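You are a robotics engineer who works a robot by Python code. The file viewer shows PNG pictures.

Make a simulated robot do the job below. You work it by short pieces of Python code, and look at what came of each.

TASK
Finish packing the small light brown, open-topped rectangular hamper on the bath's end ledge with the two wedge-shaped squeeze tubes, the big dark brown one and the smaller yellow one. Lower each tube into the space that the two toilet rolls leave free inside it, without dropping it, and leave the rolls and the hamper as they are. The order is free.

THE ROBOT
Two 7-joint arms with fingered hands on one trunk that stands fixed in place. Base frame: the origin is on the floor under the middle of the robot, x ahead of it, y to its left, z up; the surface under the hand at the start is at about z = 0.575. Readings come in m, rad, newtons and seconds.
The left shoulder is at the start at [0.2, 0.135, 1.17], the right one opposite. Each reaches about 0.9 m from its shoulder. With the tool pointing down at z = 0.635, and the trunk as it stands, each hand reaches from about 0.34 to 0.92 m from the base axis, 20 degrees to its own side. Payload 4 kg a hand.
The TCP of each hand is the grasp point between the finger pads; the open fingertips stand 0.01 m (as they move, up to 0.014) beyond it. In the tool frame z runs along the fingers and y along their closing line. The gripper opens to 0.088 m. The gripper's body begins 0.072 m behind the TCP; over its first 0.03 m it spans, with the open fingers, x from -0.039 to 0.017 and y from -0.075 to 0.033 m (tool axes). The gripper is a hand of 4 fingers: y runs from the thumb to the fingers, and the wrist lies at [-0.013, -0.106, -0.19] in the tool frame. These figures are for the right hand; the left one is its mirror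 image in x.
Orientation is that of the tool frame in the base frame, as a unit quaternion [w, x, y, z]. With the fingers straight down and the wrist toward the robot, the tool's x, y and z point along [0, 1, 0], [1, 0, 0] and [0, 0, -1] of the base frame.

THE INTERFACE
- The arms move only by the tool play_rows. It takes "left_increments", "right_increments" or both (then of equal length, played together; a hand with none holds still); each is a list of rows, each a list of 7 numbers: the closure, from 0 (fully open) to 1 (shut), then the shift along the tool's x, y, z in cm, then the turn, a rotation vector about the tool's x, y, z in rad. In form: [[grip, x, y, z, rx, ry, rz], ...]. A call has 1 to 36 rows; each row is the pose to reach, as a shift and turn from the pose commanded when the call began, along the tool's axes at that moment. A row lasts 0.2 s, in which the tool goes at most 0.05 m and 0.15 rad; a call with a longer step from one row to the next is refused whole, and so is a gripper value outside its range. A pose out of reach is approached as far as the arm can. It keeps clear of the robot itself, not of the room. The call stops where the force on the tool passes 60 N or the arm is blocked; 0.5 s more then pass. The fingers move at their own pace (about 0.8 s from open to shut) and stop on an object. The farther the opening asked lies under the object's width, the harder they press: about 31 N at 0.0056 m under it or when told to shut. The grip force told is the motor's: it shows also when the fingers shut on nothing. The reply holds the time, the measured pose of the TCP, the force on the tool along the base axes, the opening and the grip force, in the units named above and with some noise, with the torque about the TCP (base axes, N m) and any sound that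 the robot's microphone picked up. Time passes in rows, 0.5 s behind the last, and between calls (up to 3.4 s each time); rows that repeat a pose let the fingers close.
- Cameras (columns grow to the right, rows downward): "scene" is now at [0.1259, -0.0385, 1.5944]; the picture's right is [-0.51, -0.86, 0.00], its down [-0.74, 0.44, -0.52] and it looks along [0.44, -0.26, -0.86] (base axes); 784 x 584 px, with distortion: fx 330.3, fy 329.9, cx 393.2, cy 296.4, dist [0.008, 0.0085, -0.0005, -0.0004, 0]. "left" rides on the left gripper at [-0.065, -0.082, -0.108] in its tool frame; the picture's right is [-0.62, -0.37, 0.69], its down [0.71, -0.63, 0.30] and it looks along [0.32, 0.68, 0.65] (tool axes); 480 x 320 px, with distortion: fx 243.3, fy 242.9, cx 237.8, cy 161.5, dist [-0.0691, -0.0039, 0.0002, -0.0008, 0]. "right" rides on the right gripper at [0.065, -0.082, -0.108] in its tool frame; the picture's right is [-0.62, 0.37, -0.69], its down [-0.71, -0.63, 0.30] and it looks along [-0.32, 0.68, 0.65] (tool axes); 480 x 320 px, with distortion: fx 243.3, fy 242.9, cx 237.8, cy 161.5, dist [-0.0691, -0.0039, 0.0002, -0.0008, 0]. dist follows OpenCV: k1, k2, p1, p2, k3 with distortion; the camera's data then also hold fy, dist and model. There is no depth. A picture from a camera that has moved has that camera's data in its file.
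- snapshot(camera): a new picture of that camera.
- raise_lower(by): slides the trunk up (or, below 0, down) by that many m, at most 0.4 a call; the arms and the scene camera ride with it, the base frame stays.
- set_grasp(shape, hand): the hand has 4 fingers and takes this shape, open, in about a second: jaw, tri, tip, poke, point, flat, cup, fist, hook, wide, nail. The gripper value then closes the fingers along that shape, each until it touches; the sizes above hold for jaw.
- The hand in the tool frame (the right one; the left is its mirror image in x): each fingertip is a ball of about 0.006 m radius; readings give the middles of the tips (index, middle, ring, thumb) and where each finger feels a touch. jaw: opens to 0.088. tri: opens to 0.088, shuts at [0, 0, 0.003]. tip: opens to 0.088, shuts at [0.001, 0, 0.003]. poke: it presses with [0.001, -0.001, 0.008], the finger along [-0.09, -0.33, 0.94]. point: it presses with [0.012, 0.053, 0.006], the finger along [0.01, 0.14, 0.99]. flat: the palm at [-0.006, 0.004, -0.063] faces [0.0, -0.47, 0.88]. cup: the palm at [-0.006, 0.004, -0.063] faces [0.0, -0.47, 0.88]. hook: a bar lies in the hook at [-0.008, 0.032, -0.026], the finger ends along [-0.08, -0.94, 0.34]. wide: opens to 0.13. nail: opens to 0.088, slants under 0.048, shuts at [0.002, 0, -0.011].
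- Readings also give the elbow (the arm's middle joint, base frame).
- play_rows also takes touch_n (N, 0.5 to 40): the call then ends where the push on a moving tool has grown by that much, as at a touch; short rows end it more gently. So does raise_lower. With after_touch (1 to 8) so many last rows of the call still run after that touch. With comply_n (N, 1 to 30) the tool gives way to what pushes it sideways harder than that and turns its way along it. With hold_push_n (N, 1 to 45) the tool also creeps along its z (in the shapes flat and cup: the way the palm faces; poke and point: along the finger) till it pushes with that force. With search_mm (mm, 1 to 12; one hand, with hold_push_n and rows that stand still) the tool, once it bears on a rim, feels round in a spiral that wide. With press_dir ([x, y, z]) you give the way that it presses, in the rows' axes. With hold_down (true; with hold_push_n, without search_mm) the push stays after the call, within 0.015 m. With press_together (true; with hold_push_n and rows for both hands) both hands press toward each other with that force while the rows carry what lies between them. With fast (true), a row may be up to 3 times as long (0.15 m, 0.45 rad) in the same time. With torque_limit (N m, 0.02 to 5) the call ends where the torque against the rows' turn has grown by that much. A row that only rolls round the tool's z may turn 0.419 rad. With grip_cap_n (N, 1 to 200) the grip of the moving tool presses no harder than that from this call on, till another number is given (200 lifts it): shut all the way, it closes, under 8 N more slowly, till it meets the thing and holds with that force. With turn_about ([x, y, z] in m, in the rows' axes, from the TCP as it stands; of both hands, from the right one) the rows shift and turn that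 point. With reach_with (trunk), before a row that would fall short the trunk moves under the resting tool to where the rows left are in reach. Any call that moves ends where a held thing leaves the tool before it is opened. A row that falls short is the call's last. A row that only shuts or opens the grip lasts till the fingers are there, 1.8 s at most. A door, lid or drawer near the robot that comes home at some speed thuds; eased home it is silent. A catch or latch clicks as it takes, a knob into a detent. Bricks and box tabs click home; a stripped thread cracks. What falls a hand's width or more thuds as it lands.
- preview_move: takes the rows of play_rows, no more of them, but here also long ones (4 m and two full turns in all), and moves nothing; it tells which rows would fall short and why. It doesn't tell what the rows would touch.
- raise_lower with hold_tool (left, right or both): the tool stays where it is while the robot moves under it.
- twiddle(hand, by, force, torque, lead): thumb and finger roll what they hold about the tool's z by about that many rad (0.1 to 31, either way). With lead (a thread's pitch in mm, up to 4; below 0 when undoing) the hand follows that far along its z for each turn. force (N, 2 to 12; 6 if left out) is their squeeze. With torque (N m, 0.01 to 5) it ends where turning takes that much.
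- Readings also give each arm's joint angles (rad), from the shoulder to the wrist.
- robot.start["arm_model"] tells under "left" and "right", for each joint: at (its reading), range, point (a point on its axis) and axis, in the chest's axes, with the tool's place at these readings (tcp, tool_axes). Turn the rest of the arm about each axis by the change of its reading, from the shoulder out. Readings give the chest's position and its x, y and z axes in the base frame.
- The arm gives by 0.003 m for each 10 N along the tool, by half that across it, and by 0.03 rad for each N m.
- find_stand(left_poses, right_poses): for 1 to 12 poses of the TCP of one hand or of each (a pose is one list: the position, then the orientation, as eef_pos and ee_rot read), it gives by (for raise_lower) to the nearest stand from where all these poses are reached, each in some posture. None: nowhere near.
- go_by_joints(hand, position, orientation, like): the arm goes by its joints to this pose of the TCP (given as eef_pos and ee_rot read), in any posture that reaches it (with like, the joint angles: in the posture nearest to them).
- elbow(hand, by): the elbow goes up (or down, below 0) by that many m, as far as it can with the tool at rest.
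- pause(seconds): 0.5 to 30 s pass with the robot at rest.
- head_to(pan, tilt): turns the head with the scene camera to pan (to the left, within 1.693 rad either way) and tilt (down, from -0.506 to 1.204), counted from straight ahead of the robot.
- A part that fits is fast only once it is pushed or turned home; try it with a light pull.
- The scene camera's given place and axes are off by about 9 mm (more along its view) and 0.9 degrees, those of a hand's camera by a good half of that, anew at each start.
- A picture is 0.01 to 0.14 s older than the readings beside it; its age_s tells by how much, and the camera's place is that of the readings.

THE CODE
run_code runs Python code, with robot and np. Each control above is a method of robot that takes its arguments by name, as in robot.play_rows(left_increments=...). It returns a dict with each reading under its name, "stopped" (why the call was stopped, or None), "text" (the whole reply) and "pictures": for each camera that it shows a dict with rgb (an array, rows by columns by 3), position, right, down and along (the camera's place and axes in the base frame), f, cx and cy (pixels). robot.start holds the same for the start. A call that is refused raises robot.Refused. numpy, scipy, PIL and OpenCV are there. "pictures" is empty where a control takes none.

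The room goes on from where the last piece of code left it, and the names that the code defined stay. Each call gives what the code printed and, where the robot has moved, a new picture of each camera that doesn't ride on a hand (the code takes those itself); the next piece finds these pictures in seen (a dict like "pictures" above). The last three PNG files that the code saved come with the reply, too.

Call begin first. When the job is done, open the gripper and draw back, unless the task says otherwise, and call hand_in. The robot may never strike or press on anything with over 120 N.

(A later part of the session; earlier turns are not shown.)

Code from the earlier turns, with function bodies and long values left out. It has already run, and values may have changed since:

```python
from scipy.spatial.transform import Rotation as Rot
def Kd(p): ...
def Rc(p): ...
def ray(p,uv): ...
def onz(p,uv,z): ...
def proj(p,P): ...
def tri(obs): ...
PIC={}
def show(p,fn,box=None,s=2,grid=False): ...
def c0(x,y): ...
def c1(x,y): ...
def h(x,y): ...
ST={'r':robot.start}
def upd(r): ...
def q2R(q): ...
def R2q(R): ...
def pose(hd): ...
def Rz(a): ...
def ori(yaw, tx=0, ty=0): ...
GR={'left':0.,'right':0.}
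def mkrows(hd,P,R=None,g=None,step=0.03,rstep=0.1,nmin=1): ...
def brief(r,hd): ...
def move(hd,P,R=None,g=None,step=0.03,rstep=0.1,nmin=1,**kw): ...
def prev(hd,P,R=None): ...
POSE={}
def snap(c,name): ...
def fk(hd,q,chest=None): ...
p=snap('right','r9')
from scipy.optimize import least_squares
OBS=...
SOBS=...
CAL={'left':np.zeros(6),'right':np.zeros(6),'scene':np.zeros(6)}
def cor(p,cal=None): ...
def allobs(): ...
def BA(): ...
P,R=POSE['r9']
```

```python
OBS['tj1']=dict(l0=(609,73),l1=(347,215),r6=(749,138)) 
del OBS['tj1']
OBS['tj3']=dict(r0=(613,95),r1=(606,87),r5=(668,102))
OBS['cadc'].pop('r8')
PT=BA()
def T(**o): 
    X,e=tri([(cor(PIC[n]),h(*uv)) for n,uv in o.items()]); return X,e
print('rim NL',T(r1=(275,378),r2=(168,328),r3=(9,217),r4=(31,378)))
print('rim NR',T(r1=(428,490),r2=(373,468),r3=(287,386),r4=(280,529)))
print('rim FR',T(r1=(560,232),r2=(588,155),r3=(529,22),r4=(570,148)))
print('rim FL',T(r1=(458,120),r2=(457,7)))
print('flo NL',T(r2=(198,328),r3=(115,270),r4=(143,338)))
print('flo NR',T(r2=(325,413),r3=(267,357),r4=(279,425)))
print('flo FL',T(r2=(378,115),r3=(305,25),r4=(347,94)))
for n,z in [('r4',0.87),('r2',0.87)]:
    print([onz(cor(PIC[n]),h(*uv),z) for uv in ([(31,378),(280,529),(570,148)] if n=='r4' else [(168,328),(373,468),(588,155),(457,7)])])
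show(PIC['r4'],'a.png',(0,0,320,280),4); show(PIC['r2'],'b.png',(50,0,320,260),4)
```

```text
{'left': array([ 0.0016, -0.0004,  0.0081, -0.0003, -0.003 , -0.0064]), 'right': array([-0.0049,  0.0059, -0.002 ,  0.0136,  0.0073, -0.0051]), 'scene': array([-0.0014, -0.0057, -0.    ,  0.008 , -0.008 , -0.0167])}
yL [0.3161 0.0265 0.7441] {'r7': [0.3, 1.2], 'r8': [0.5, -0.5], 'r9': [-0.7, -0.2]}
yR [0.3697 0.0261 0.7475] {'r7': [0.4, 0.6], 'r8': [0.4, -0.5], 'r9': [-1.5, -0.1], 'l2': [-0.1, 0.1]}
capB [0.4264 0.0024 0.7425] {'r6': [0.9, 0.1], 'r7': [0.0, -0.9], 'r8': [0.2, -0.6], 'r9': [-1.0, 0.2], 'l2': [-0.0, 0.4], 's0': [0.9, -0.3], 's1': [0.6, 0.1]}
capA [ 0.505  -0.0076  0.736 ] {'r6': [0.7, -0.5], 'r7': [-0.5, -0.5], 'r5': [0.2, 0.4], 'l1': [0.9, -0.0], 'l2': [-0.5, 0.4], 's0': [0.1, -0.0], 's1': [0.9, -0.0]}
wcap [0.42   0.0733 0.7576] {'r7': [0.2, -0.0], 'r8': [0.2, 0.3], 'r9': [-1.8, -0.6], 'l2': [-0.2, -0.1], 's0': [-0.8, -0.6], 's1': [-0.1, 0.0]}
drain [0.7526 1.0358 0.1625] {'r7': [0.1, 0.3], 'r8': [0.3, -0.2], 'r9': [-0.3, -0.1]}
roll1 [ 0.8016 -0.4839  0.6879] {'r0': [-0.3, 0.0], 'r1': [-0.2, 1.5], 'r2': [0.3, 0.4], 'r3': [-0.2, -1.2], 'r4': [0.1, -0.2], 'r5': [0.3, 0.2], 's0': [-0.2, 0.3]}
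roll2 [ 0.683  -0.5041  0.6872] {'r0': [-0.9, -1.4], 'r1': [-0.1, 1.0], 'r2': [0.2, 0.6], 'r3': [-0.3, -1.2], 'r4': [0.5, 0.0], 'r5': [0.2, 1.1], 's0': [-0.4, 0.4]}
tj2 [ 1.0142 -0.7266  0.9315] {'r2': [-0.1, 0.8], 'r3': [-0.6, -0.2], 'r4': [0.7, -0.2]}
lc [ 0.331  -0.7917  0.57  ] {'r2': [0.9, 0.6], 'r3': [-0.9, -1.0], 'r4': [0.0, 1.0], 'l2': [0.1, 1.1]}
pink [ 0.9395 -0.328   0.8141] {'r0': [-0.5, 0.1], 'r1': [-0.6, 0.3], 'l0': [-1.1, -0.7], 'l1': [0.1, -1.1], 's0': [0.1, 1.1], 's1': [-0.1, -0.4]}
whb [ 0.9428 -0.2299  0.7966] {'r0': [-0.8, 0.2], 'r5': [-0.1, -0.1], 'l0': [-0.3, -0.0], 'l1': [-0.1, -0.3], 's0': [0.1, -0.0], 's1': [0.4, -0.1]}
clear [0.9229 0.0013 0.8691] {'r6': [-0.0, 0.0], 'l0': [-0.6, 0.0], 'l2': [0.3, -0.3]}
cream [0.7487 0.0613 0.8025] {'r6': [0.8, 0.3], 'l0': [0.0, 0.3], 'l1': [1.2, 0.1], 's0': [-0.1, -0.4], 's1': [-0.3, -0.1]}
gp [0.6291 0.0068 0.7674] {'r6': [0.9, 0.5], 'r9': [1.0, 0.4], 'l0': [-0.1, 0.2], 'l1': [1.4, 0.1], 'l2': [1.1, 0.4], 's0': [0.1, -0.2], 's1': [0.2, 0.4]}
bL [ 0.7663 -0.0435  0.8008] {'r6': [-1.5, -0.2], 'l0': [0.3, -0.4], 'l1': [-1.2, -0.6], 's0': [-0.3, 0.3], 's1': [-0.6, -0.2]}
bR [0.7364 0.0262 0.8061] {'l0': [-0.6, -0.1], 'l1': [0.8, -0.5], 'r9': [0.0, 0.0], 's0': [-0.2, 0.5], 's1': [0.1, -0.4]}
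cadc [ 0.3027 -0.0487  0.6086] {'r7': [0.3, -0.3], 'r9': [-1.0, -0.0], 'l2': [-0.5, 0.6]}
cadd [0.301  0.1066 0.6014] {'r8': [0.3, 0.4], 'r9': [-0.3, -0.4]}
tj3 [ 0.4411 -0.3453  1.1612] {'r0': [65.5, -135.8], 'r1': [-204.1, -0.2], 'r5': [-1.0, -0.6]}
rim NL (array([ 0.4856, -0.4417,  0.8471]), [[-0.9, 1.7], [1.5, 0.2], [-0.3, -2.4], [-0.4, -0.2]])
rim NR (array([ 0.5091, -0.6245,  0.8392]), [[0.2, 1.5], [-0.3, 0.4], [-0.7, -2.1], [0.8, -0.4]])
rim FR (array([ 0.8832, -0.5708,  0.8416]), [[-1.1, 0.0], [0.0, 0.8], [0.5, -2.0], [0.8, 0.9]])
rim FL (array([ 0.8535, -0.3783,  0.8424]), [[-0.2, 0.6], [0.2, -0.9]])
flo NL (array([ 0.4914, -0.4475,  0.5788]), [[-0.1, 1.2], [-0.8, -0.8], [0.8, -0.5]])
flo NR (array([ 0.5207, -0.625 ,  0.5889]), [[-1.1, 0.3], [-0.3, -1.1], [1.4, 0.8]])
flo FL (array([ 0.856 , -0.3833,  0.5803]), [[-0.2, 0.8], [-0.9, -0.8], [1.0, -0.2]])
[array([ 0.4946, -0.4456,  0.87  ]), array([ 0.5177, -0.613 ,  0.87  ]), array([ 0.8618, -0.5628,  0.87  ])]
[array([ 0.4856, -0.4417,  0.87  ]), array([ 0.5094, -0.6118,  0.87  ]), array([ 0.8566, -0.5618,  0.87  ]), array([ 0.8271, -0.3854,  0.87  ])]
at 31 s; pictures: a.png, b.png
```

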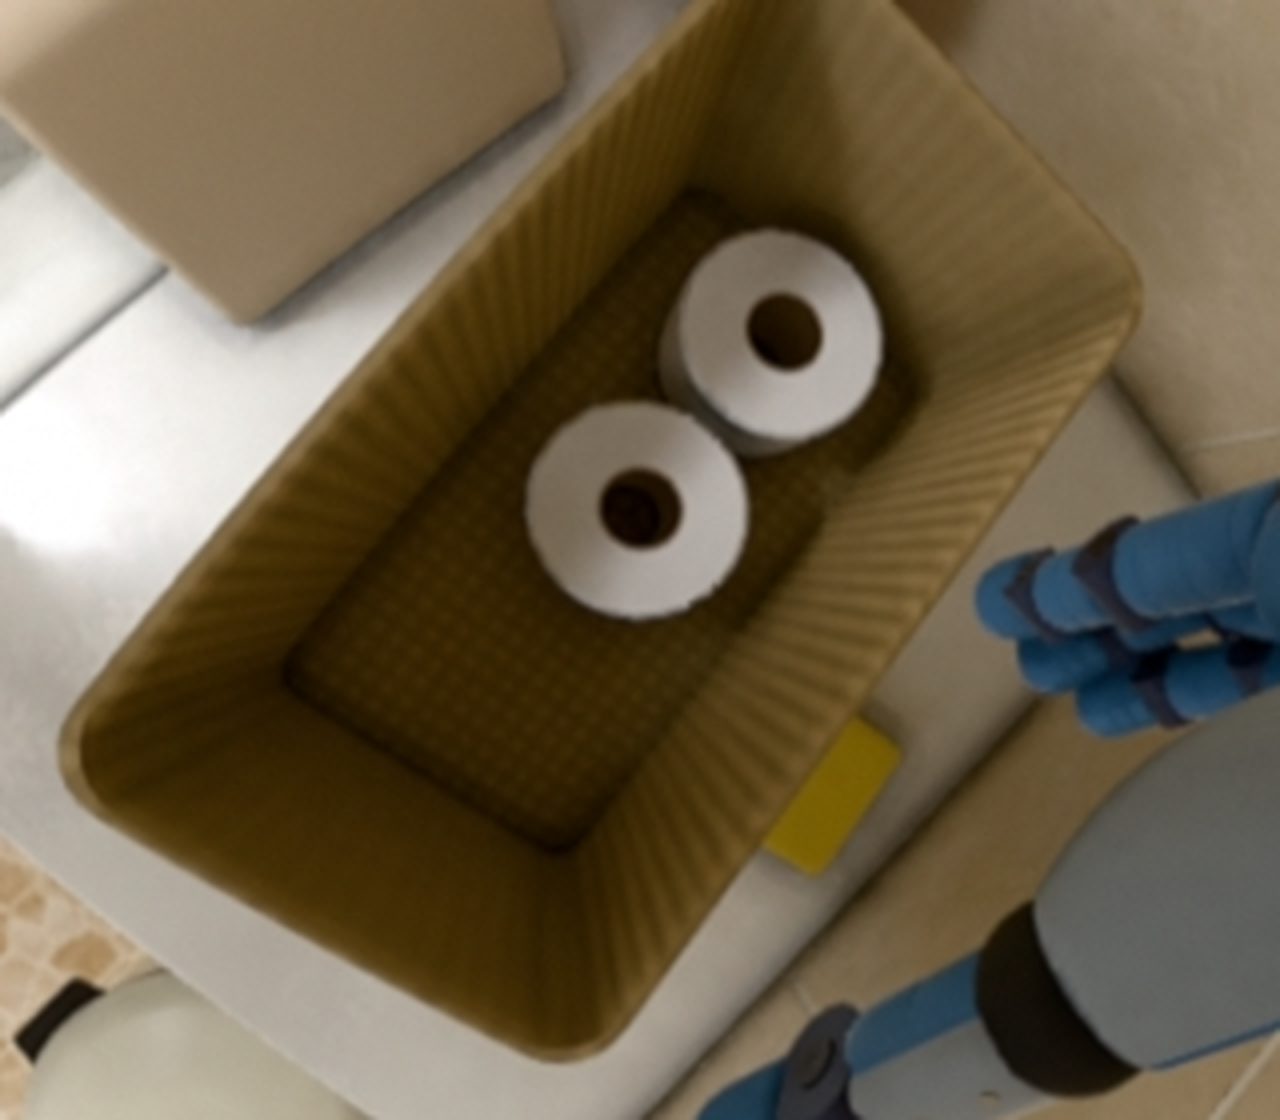

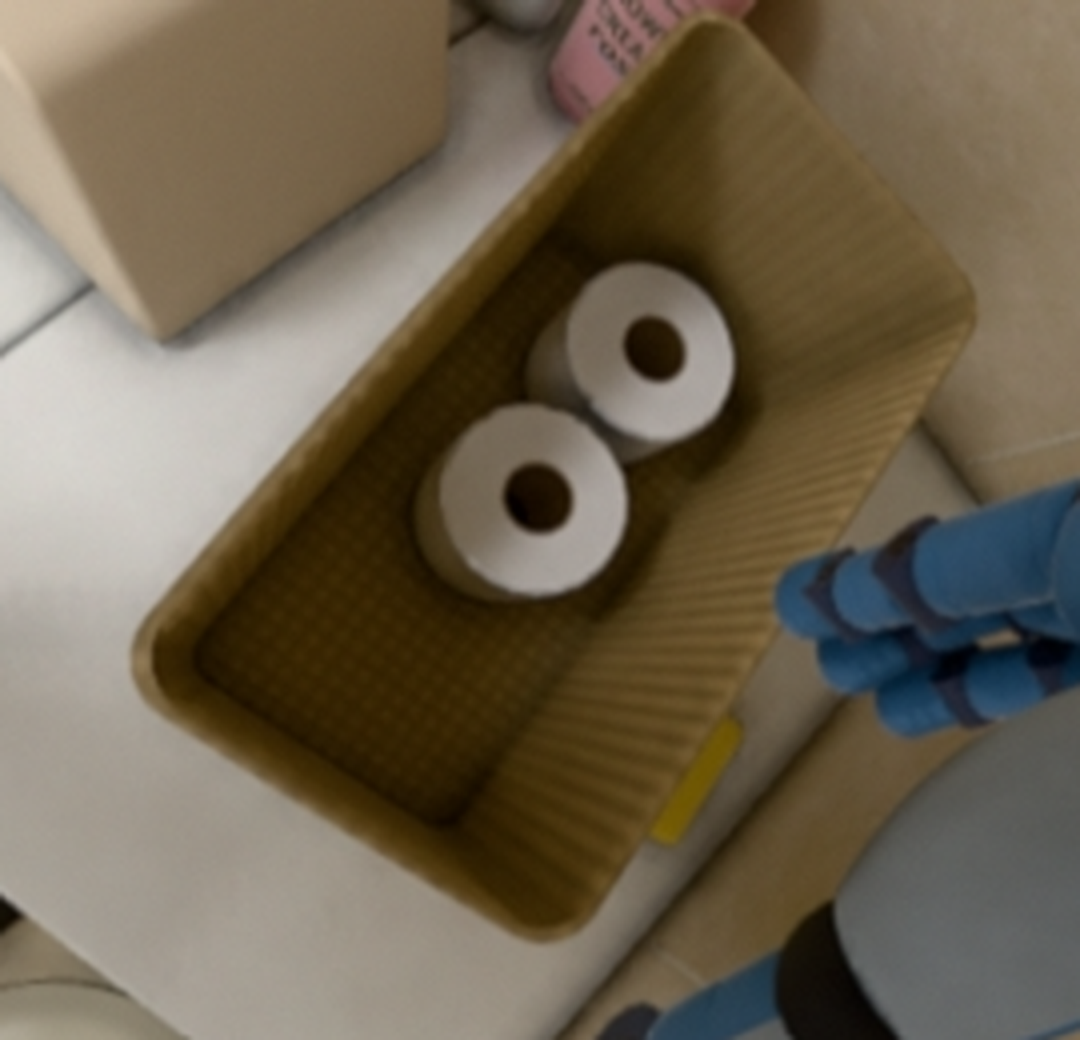

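```python
del OBS['tj3']
PT=BA()
def a4(x,y,ox=0): return (ox+x/4-.375,y/4-.375)
# outer rim edge points: (pic, uv, side)
E=[('r4',a4(175,577),'L'),('r4',a4(410,300),'L'),('r4',a4(640,55),'L'),('r4',a4(200,877),'N'),('r4',a4(430,1010),'N'),('r4',a4(720,905),'R'),('r4',a4(900,657),'R'),('r4',a4(1080,405),'R'),('r4',a4(940,45),'F'),('r4',a4(1090,208),'F'),
('r2',a4(215,548,50),'L'),('r2',a4(420,308,50),'L'),('r2',a4(630,83,50),'L'),('r2',a4(250,775,50),'N'),('r2',a4(450,902,50),'N'),('r2',a4(660,815,50),'R'),('r2',a4(900,448,50),'R'),('r2',a4(800,88,50),'F'),('r2',a4(930,235,50),'F'),
('r3',h(100,275),'N'),('r3',h(220,357),'N'),('r3',h(350,317),'R'),('r3',h(480,105),'R'),('r3',h(80,115),'L'),
('r1',h(330,432),'N'),('r1',h(460,455),'R'),('r1',h(510,172),'F'),('r1',h(540,275),'R')]
def hres(x):
    cx,cy,a,L,W,z=x; u=np.array([np.cos(a),np.sin(a),0]); v=np.array([-np.sin(a),np.cos(a),0]); o=[]
    for n,uv,s in E:
        P=onz(cor(PIC[n]),uv,z)-[cx,cy,z]
        o.append({'L':P@v-W/2,'R':-P@v-W/2,'N':-P@u-L/2,'F':P@u-L/2}[s])
    return np.array(o)*1000
s=least_squares(hres,[.68,-.5,.15,.38,.2,.84],loss='soft_l1'); HM=s.x; print(HM,np.degrees(HM[2]),hres(HM).round(1))
def H2B(u,v,z): a=HM[2]; return np.array([HM[0]+u*np.cos(a)-v*np.sin(a),HM[1]+u*np.sin(a)+v*np.cos(a),z])
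def B2H(P):
    a=HM[2]; P=np.array(P,float); d=P[...,:2]-HM[:2]; return np.stack([d@[np.cos(a),np.sin(a)],d@[-np.sin(a),np.cos(a)],P[...,2]],-1)
print(B2H(PT['roll1']),B2H(PT['roll2']))
for k,o in dict(NL=dict(r2=(198,328),r3=(115,270),r4=(143,338)),NR=dict(r2=(325,413),r3=(267,357),r4=(279,425)),FL=dict(r2=(378,115),r3=(305,25),r4=(347,94))).items(): print(k,B2H(T(**o)[0]))
print('roll edge',[B2H(onz(cor(PIC['r4']),a4(*uv),PT['roll2'][2])) for uv in [(526,510),(748,510),(637,401),(637,619),(560,588)]])
print('ycap',T(r7=(200,192),r8=(277,287),r9=(236,320)))
show(PIC['r7'],'a.png',(40,10,200,150),7); show(PIC['r8'],'b.png',(80,70,240,210),7); show(PIC['r6'],'c.png',(160,40,300,160),8)
```

```text
{'left': array([ 0.002 ,  0.001 ,  0.0092,  0.003 ,  0.0008, -0.0034]), 'right': array([-0.0034, -0.0004, -0.0019, -0.003 ,  0.0011, -0.0052]), 'scene': array([-0.005 , -0.009 ,  0.0001,  0.003 , -0.004 , -0.0142])}
yL [0.3151 0.0294 0.7424] {'r7': [-0.0, 0.8], 'r8': [0.4, -0.6], 'r9': [-0.2, -0.1]}
yR [0.3692 0.0278 0.7468] {'r7': [0.3, 0.3], 'r8': [0.6, -0.4], 'r9': [-1.1, 0.3], 'l2': [0.2, 0.1]}
capB [0.426  0.0038 0.7419] {'r6': [0.1, 0.7], 'r7': [0.2, -1.0], 'r8': [0.5, -0.5], 'r9': [-0.6, 0.3], 'l2': [-0.0, 0.5], 's0': [0.8, -0.1], 's1': [0.1, -0.1]}
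capA [ 0.505  -0.0068  0.7347] {'r6': [0.4, -0.0], 'r7': [-0.4, -0.5], 'r5': [-0.5, 0.3], 'l1': [0.3, -0.0], 'l2': [-0.9, 0.7], 's0': [0.0, 0.1], 's1': [0.5, -0.3]}
wcap [0.4198 0.0744 0.7566] {'r7': [0.1, -0.3], 'r8': [0.3, 0.4], 'r9': [-1.8, -0.0], 'l2': [-0.1, -0.1], 's0': [-0.7, -0.2], 's1': [-0.5, -0.1]}
drain [0.7621 1.0262 0.1464] {'r7': [0.2, 0.2], 'r8': [0.2, -0.3], 'r9': [-0.4, 0.0]}
roll1 [ 0.7996 -0.4861  0.6838] {'r0': [-0.1, -0.4], 'r1': [0.1, 0.9], 'r2': [0.4, 0.3], 'r3': [-0.2, -0.8], 'r4': [0.2, 0.3], 'r5': [-0.2, -0.3], 's0': [0.1, 0.4]}
roll2 [ 0.6807 -0.5052  0.6847] {'r0': [-0.7, -1.8], 'r1': [0.2, 0.4], 'r2': [0.3, 0.5], 'r3': [-0.4, -0.7], 'r4': [0.6, 0.4], 'r5': [-0.0, 0.3], 's0': [-0.3, 0.4]}
tj2 [ 1.0179 -0.7301  0.9241] {'r2': [-0.1, 0.3], 'r3': [-0.3, -0.1], 'r4': [0.3, -0.1]}
lc [ 0.3228 -0.7934  0.5682] {'r2': [0.8, 0.2], 'r3': [-0.8, -0.6], 'r4': [0.2, 0.3], 'l2': [0.3, 0.0]}
pink [ 0.9413 -0.3317  0.8072] {'r0': [-0.2, -0.1], 'r1': [-0.0, 0.1], 'l0': [-1.2, -0.4], 'l1': [0.3, -0.5], 's0': [0.5, 1.2], 's1': [-0.1, -0.1]}
whb [ 0.9447 -0.2329  0.7903] {'r0': [-0.5, -0.4], 'r5': [0.0, 0.3], 'l0': [-0.3, -0.1], 'l1': [0.0, 0.1], 's0': [0.4, -0.0], 's1': [0.4, -0.0]}
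clear [ 0.9227 -0.0004  0.8663] {'r6': [0.2, 0.0], 'l0': [-0.3, 0.0], 'l2': [0.4, -0.2]}
cream [0.7491 0.0607 0.7998] {'r6': [0.7, 0.1], 'l0': [0.1, 0.1], 'l1': [1.1, 0.1], 's0': [0.0, -0.2], 's1': [-0.4, -0.2]}
gp [0.6286 0.0066 0.7669] {'r6': [0.7, 0.3], 'r9': [0.5, 0.2], 'l0': [-0.1, 0.2], 'l1': [1.0, -0.1], 'l2': [0.7, 0.4], 's0': [0.2, -0.1], 's1': [0.0, 0.1]}
bL [ 0.7656 -0.0442  0.7991] {'r6': [-1.6, -0.2], 'l0': [0.3, -0.4], 'l1': [-1.4, -0.6], 's0': [-0.2, 0.4], 's1': [-0.8, -0.3]}
bR [0.7348 0.0253 0.8071] {'l0': [-0.7, 0.2], 'l1': [0.4, -0.8], 'r9': [-0.2, 0.1], 's0': [-0.2, 0.5], 's1': [0.0, -0.8]}
cadc [ 0.3011 -0.048   0.6059] {'r7': [0.1, -0.1], 'r9': [-0.4, -0.3], 'l2': [-0.6, 0.3]}
cadd [0.3009 0.1069 0.5993] {'r8': [0.2, 0.3], 'r9': [-0.2, -0.2]}
[ 0.6816 -0.5052  0.1662  0.3915  0.2053  0.8398] 9.524252829761524 [ 2.1  2.3  1.4 -0.2  2.1 -0.1  0.5  0.   2.   1.6 -1.1 -0.3 -2.   1.4
  2.7 -1.1  0.5 -0.5 -0.3 -9.6 -0.5  0.2  0.1 -1.  -3.1  0.5 -3.1 -1.9]
[ 0.1195 -0.0006  0.6838] [-0.0009  0.0002  0.6847]
NL [-0.1813  0.0888  0.5807]
NR [-0.183  -0.0907  0.5915]
FL [0.1891 0.0892 0.5749]
roll edge [array([-0.035 ,  0.0423,  0.6847]), array([ 0.0334, -0.0418,  0.6847]), array([0.0412, 0.0346, 0.6847]), array([-0.046 , -0.0313,  0.6847]), array([-0.0558,  0.0073,  0.6847])]
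ycap (array([0.3431, 0.0251, 0.5943]), [[0.2, -0.1], [0.3, 0.5], [-0.5, -0.3]])
at 31 s; pictures: a.png, b.png, c.png
```

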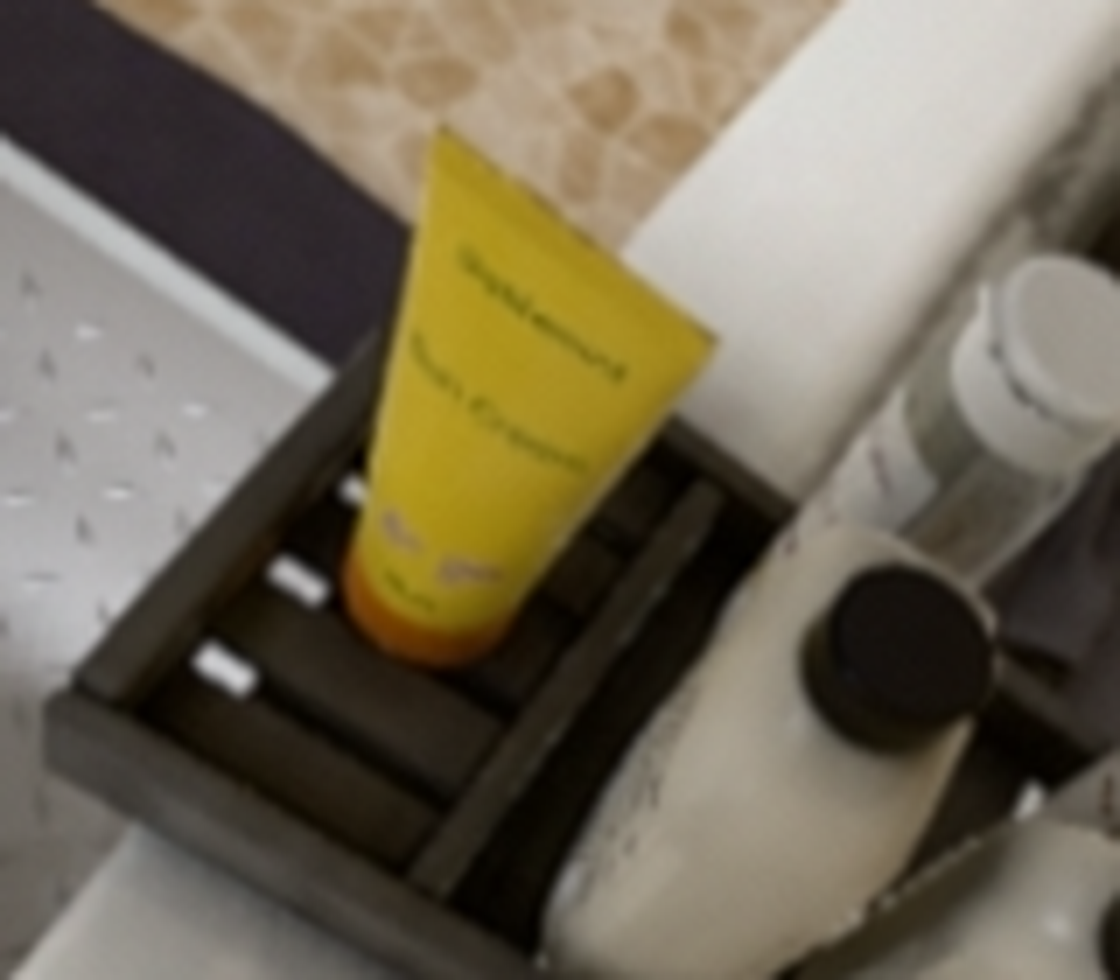

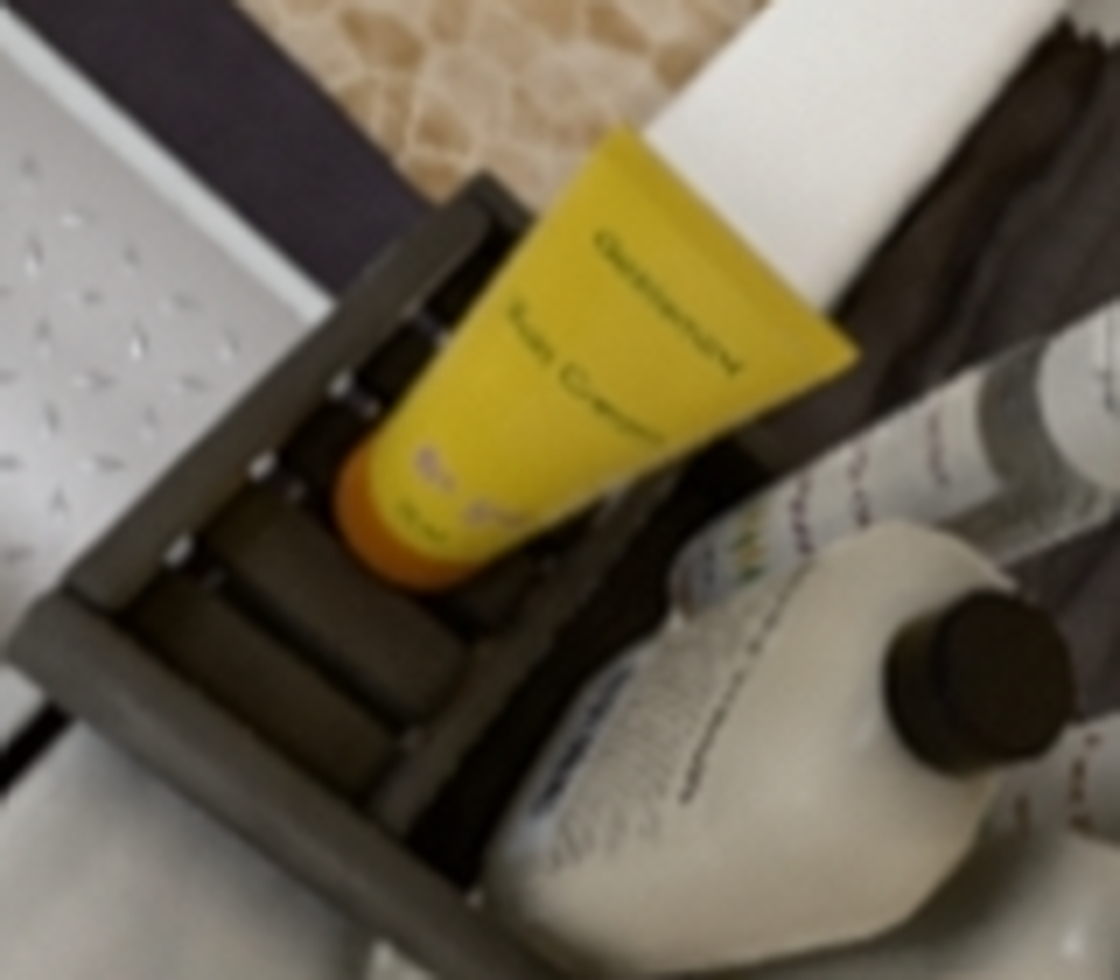

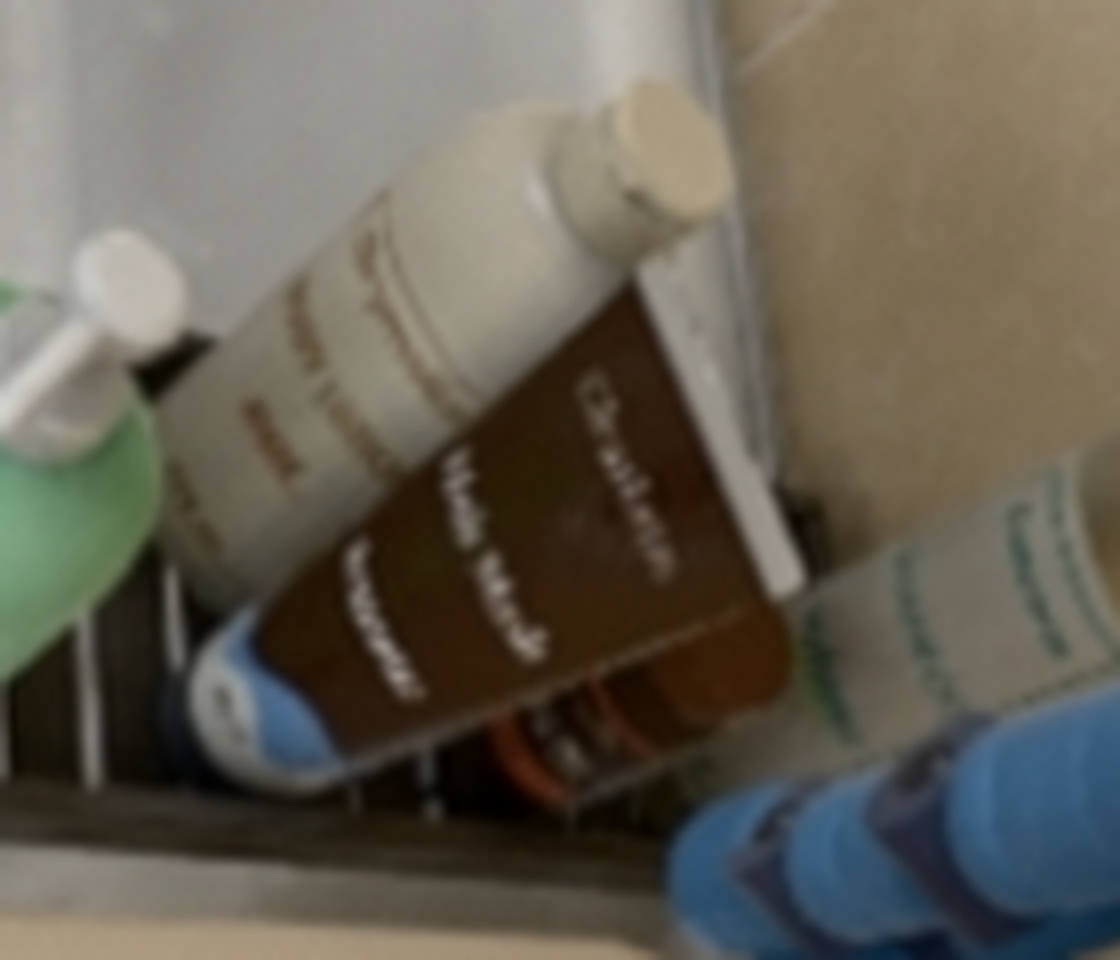

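```python
prev('right',[0.343,0.028,0.72],ori(88.5))
move('right',[0.345,0.022,0.80],ori(88.5),g=0.4,step=0.015,rstep=0.05)
print(ST['r']['right_fingertips'])
p=snap('right','r10'); show(p,'a.png')
print(proj(cor(p),[PT['yL'],PT['yR']])*2)
```

```text
every row is in reach
right fingertips at the last pose, as now bent (base frame): [[0.34, 0.075, 0.719], [0.354, 0.076, 0.718], [0.368, 0.075, 0.721], [0.342, -0.024, 0.721]]
t 33.1 stop: None | pos [0.3467, 0.0203, 0.8026] q [0.001, 0.011, 1.0, -0.004] F [-0.2, 0.1, -0.1] M [0.02, -0.01, -0.03] w 0.0523 gf 0.1 elb [0.4465, -0.3477, 1.1478] j [0.77, 1.916, 0.501, 2.299, 0.073, -0.621, -2.433]
   >> right joints allow a turn about the tool's z of: [6.109, -1.222]
   >> stops so far: 1
[[0.0052, 0.0322, 0.0042], [-0.0088, 0.0311, 0.0024], [-0.0228, 0.0332, 0.0009], [-0.0001, -0.033, 0.0017]]
[[321.1722 368.8508]
 [420.4747 457.9222]]
at 33 s; pictures: scene, a.png
```

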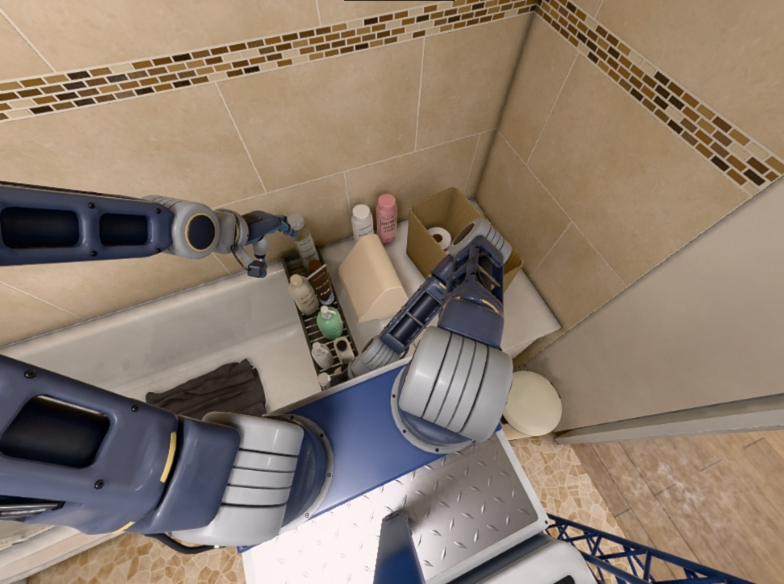

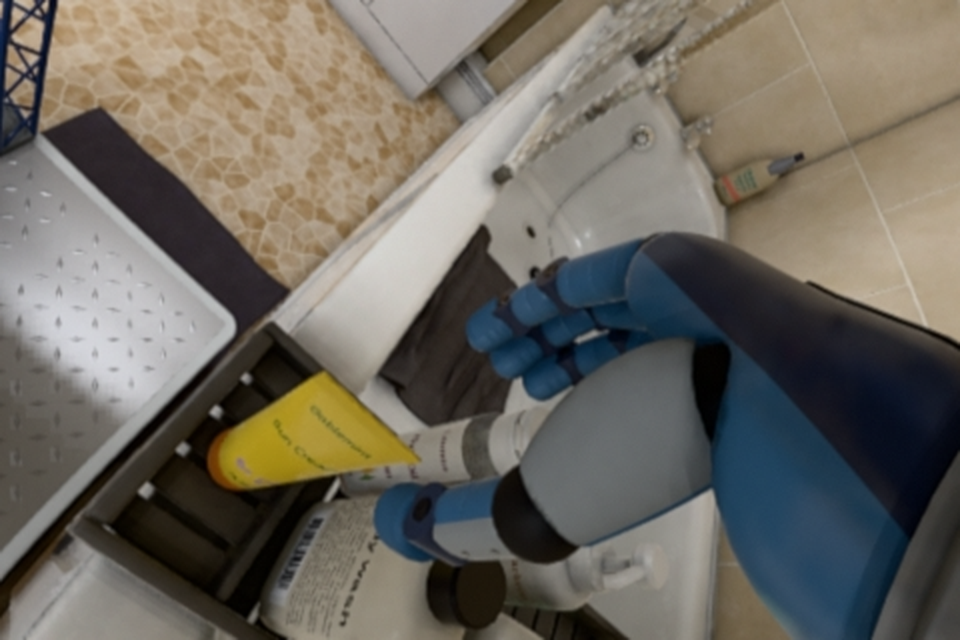

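```python
OBS['yL']['r10']=(325,372); OBS['yR']['r10']=(421,460)
yl=T(**{k:v for k,v in OBS['yL'].items()}); yr=T(**{k:v for k,v in OBS['yR'].items()}); print(yl,yr)
c=(yl[0]+yr[0])/2; d=yr[0]-yl[0]; print(c,np.degrees(np.arctan2(d[1],d[0])))
move('right',[0.341,0.028,0.765],ori(88.5),step=0.01,rstep=0.05,touch_n=4)
p=snap('right','r11'); show(p,'a.png'); print(POSE['r11'][0])
print(proj(cor(p),[yl[0],yr[0]])*2)
```

```text
(array([0.3155, 0.0283, 0.7443]), [[0.1, 0.6], [0.9, -0.6], [-0.2, 0.4], [-0.9, -0.5]]) (array([0.3693, 0.0277, 0.7468]), [[0.3, 0.4], [0.6, -0.3], [-1.1, 0.4], [0.1, 0.1], [0.0, -0.6]])
[0.3424 0.028  0.7456] -0.6656030709767623
t 35.0 stop: None | pos [0.3397, 0.0286, 0.7647] q [0.003, 0.011, 1.0, 0.0] F [0.1, 0.6, -0.2] M [0.01, 0.0, 0.03] w 0.0523 gf 0.2 elb [0.4455, -0.3365, 1.1224] j [0.74, 1.993, 0.459, 2.185, -0.03, -0.583, -2.363]
   >> right joints allow a turn about the tool's z of: [5.934, -1.222]
   >> stops so far: 1
[0.3397 0.0286 0.7647]
[[378.7219 371.0347]
 [487.2188 472.4236]]
at 35 s; pictures: scene, a.png
```

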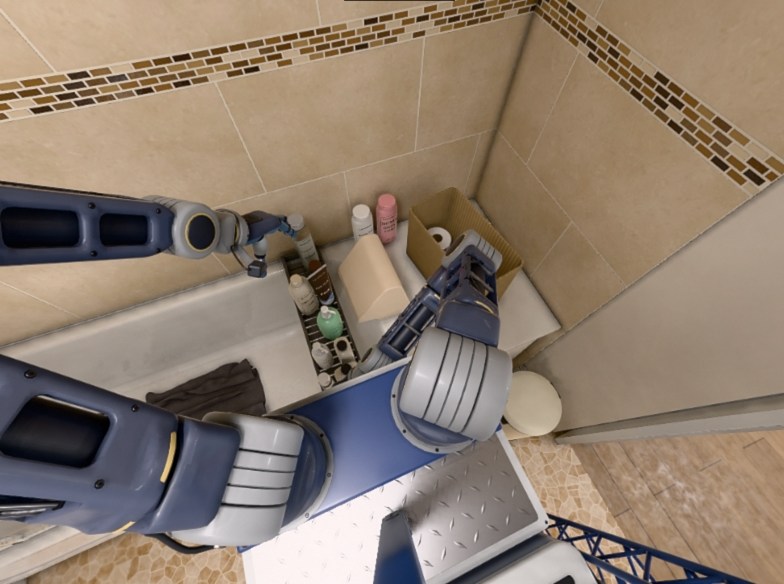

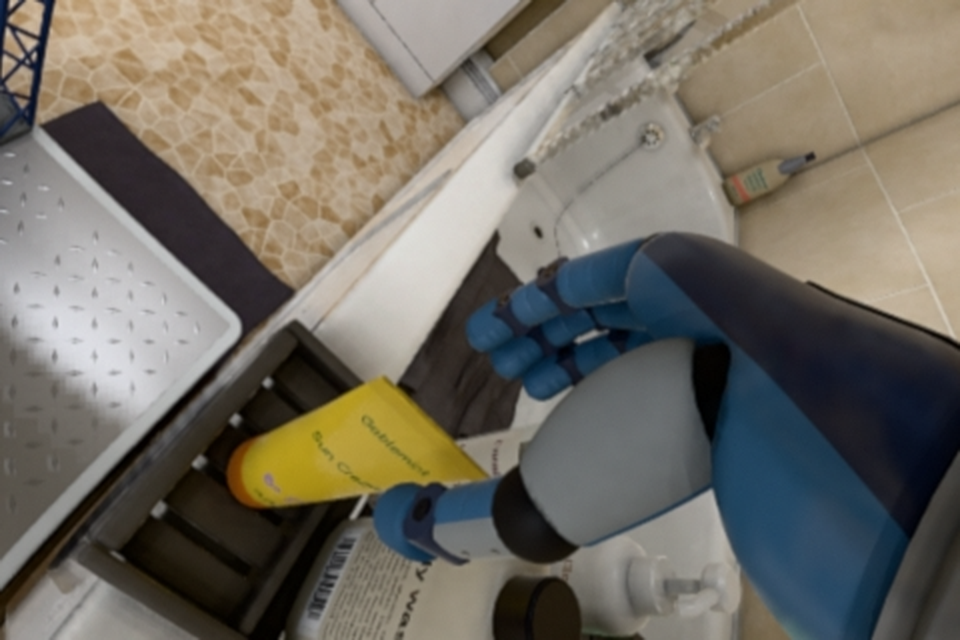

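```python
r=move('right',[0.3405,0.0275,0.720],ori(89),step=0.008,rstep=0.05,touch_n=4)
p=snap('right','r12'); show(p,'a.png'); print(POSE['r12'][0])
```

```text
t 37.2 stop: None | pos [0.3411, 0.0266, 0.7194] q [-0.002, 0.01, 1.0, 0.002] F [0.9, 0.4, 0.6] M [0.01, 0.0, 0.04] w 0.0523 gf 0.0 elb [0.4348, -0.3245, 1.1021] j [0.73, 2.061, 0.429, 2.037, -0.101, -0.494, -2.314]
   >> right joints allow a turn about the tool's z of: [5.76, -1.396]
   >> stops so far: 1
[0.3411 0.0266 0.7194]
at 37 s; pictures: scene, a.png
```

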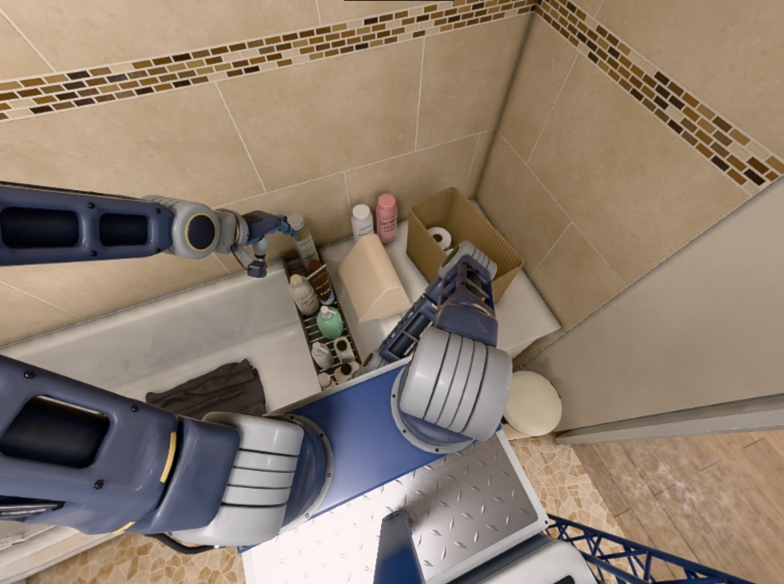

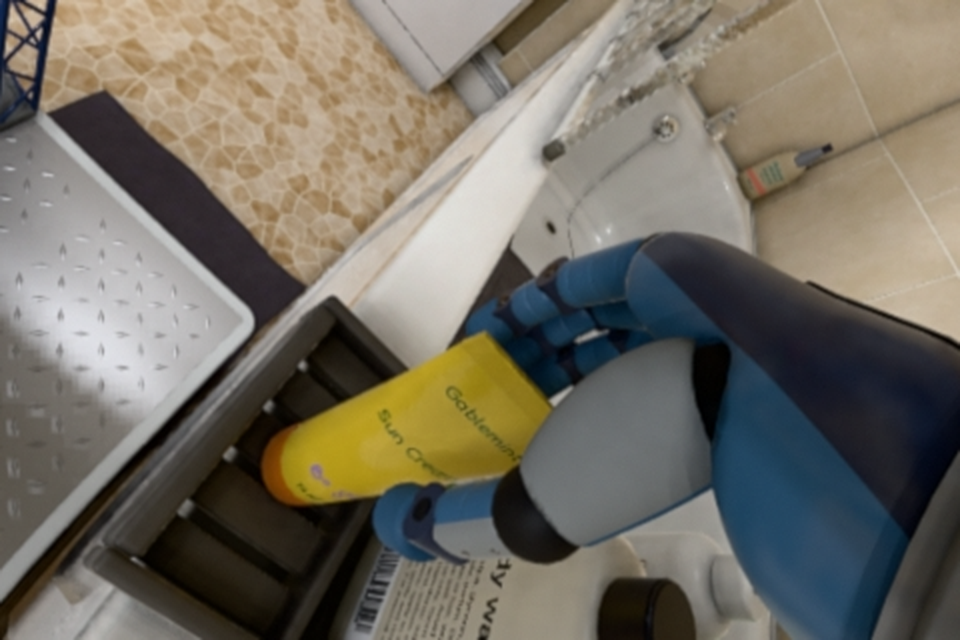

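```python
def grip(hd,gs,**kw):
    r=upd(robot.play_rows(**{hd+'_increments':[[g,0,0,0,0,0,0] for g in gs]},**kw)); GR[hd]=gs[-1]; brief(r,hd); print(r[hd+'_fingertips']); return r
r=grip('right',[0.5,0.6,0.7],grip_cap_n=7)
p=snap('right','r13'); show(p,'a.png')
r=grip('right',[0.8,0.9,1,1,1],grip_cap_n=7)
p=snap('right','r14'); show(p,'b.png')
```

```text
t 39.5 stop: None | pos [0.3411, 0.0266, 0.7196] q [-0.002, 0.01, 1.0, 0.002] F [-0.3, 0.3, -1.3] M [-0.03, 0.0, 0.0] w 0.0274 gf 0.1 elb [0.4381, -0.3251, 1.1002] j [0.73, 2.061, 0.429, 2.037, -0.101, -0.496, -2.314]
   >> left_mean force: [0.02, 0.17, 0.08]
   >> right_mean force: [-0.15, -0.16, 0.15]
   >> right joints allow a turn about the tool's z of: [5.76, -1.396]
   >> stops so far: 1
[[0.0053, 0.0203, 0.0025], [-0.0092, 0.0201, 0.0044], [-0.0225, 0.0198, 0.0005], [0.0001, -0.0177, 0.0021]]
t 41.9 stop: None | pos [0.3411, 0.0267, 0.7196] q [-0.002, 0.01, 1.0, 0.002] F [-0.1, 0.3, 0.2] M [0.01, 0.0, 0.02] w 0.0113 gf 7.5 elb [0.4356, -0.3241, 1.1015] j [0.73, 2.061, 0.429, 2.037, -0.101, -0.494, -2.314]
   >> left_mean force: [0.16, 0.05, -0.14]
   >> right_mean force: [0.05, -0.08, -0.07]
   >> right_touch: [[0.0046, 0.0056, 0.0032], [-0.0087, 0.0048, 0.0029], [-0.023, 0.0045, 0.0011], [0.0001, -0.0057, 0.0024]]
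   >> right joints allow a turn about the tool's z of: [5.76, -1.396]
   >> stops so far: 1
[[0.005, 0.0104, 0.0033], [-0.0092, 0.01, 0.0026], [-0.0229, 0.0081, 0.0004], [0.0006, -0.0105, 0.0024]]
at 42 s; pictures: scene, a.png, b.png
```

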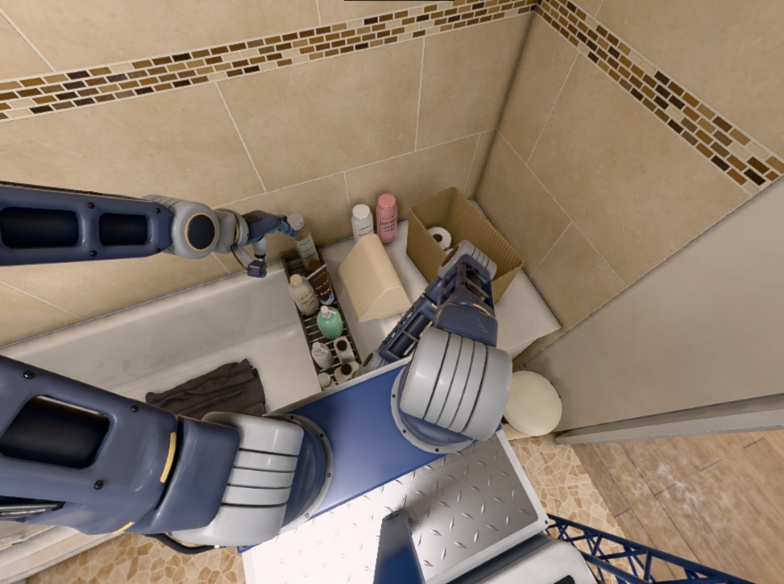

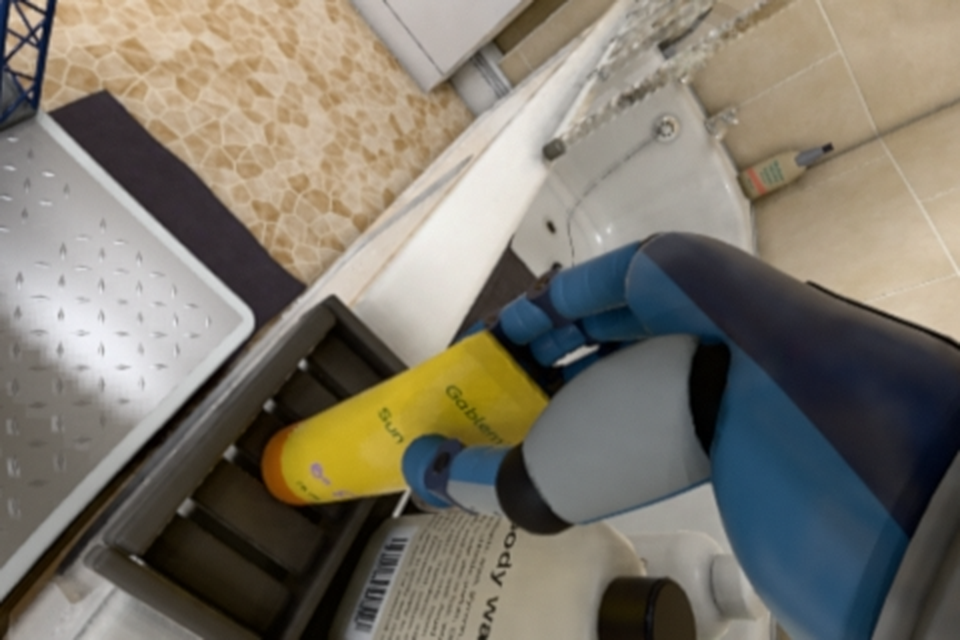

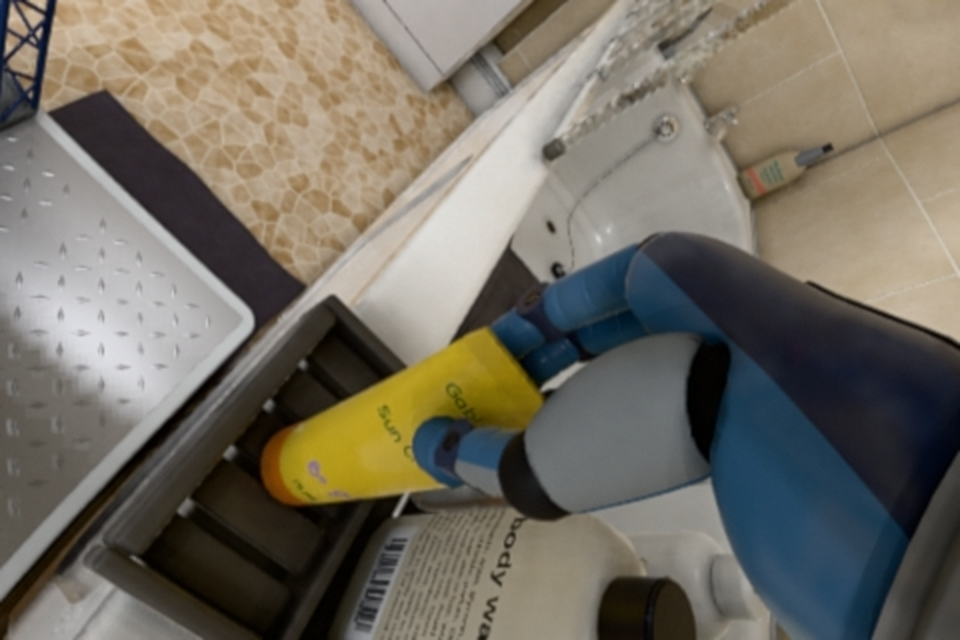

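```python
r=grip('right',[1,1,1],grip_cap_n=11)
p0,R_=pose('right')
r=move('right',p0+[0,0,0.03],step=0.006)
p=snap('right','r15'); show(p,'a.png')
r=upd(robot.pause(seconds=1.5)); brief(r,'right')
```

```text
t 42.7 stop: None | pos [0.3411, 0.0267, 0.7197] q [-0.002, 0.01, 1.0, 0.002] F [0.6, 0.1, 0.9] M [0.02, -0.03, 0.02] w 0.0105 gf 10.9 elb [0.4357, -0.3232, 1.1013] j [0.73, 2.061, 0.429, 2.037, -0.101, -0.494, -2.314]
   >> left_mean force: [0.07, 0.02, 0.11]
   >> right_mean force: [0.27, 0.06, 0.22]
   >> right_touch: [[0.005, 0.0065, 0.0041], [-0.0093, 0.0045, 0.0031], [-0.0218, 0.0032, 0.0004], [0.0002, -0.0063, 0.0025]]
   >> right joints allow a turn about the tool's z of: [5.76, -1.396]
   >> stops so far: 1
[[0.005, 0.0104, 0.0033], [-0.0092, 0.01, 0.0026], [-0.0229, 0.0081, 0.0004], [0.0008, -0.0109, 0.0023]]
t 44.3 stop: None | pos [0.3397, 0.0276, 0.7496] q [-0.002, 0.01, 1.0, 0.002] F [-0.2, -0.7, -0.1] M [-0.04, 0.0, 0.0] w 0.0104 gf 11.3 elb [0.4482, -0.3283, 1.1212] j [0.712, 2.0, 0.442, 2.136, -0.079, -0.546, -2.295]
   >> right_touch: [[0.0047, 0.006, 0.0035], [-0.0085, 0.0048, 0.0034], [-0.0226, 0.0036, 0.0015], [-0.0003, -0.0064, 0.0027]]
   >> right joints allow a turn about the tool's z of: [5.934, -1.222]
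   >> stops so far: 1
t 45.8 stop: None | pos [0.3397, 0.0277, 0.7495] q [-0.002, 0.01, 1.0, 0.002] F [-0.3, 0.1, -0.8] M [0.03, -0.02, 0.0] w 0.0095 gf 10.8 elb [0.4482, -0.3283, 1.1212] j [0.714, 2.0, 0.442, 2.136, -0.08, -0.546, -2.295]
   >> left_mean force: [-0.04, -0.04, -0.21]
   >> right_mean force: [0.4, 0.09, -0.78]
   >> right_touch: [[0.0051, 0.0063, 0.0044], [-0.0088, 0.0048, 0.003], [-0.0226, 0.0029, 0.0006], [0.0006, -0.0064, 0.0026]]
   >> stops so far: 1
at 46 s; pictures: scene, a.png
```

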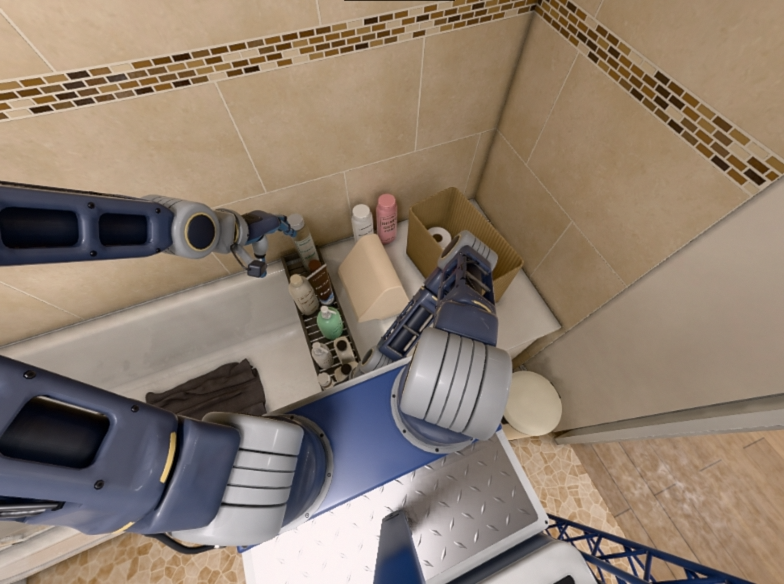

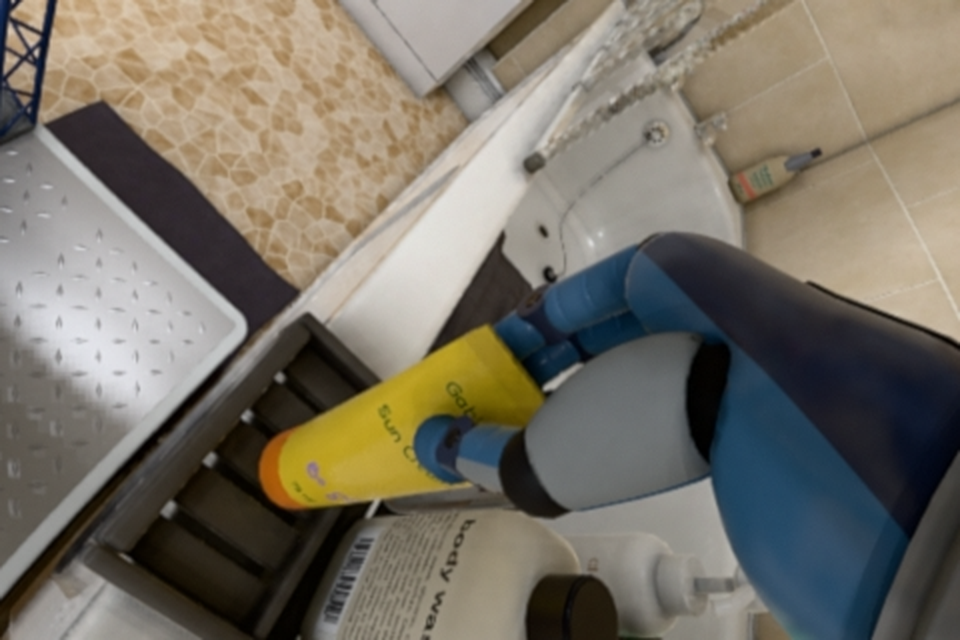

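```python
r=move('right',[0.343,0.02,0.81],ori(88),step=0.012)
r=move('right',[0.36,-0.12,0.85],ori(80),step=0.018,rstep=0.06)
r=move('right',[0.45,-0.22,0.96],ori(50),step=0.018,rstep=0.06)
p=snap('right','r16'); show(p,'a.png')
```

```text
t 47.5 stop: None | pos [0.3428, 0.0195, 0.8077] q [0.001, 0.02, 1.0, 0.0] F [-0.6, -0.3, -0.7] M [-0.02, -0.03, -0.01] w 0.0095 gf 11.2 elb [0.4589, -0.3453, 1.1575] j [0.731, 1.883, 0.48, 2.327, -0.014, -0.637, -2.302]
   >> right_touch: [[0.0051, 0.0053, 0.0043], [-0.0086, 0.0045, 0.0029], [-0.0235, 0.0031, 0.0006], [0.0002, -0.0065, 0.0035]]
   >> right joints allow a turn about the tool's z of: [6.109, -1.396]
   >> stops so far: 1
t 50.3 stop: None | pos [0.3619, -0.1197, 0.8521] q [-0.003, 0.086, 0.996, 0.0] F [0.4, 0.2, -0.4] M [0.03, -0.01, 0.0] w 0.0084 gf 10.9 elb [0.3758, -0.4532, 1.2717] j [1.101, 1.552, 0.361, 2.414, -0.169, -0.323, -2.25]
   >> right_touch: [[0.0053, 0.0056, 0.0037], [-0.0076, 0.0048, 0.0027], [-0.0228, 0.0042, 0.001], [0.0001, -0.0061, 0.003]]
   >> right joints allow a turn about the tool's z of: [0.175, -2.269]
   >> stops so far: 1
t 52.8 stop: None | pos [0.4481, -0.2203, 0.9619] q [0.002, 0.342, 0.94, 0.0] F [0.3, -0.3, -1.1] M [0.01, -0.01, 0.01] w 0.0084 gf 10.9 elb [0.2738, -0.4726, 1.4024] j [1.424, 1.206, 0.654, 2.471, 0.04, -0.185, -1.986]
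   >> right_touch: [[0.0056, 0.005, 0.0038], [-0.008, 0.0045, 0.0029], [-0.0232, 0.0028, 0.0002], [-0.0008, -0.0061, 0.0026]]
   >> right joints allow a turn about the tool's z of: [0.175, -3.84]
   >> stops so far: 1
at 53 s; pictures: scene, a.png
```

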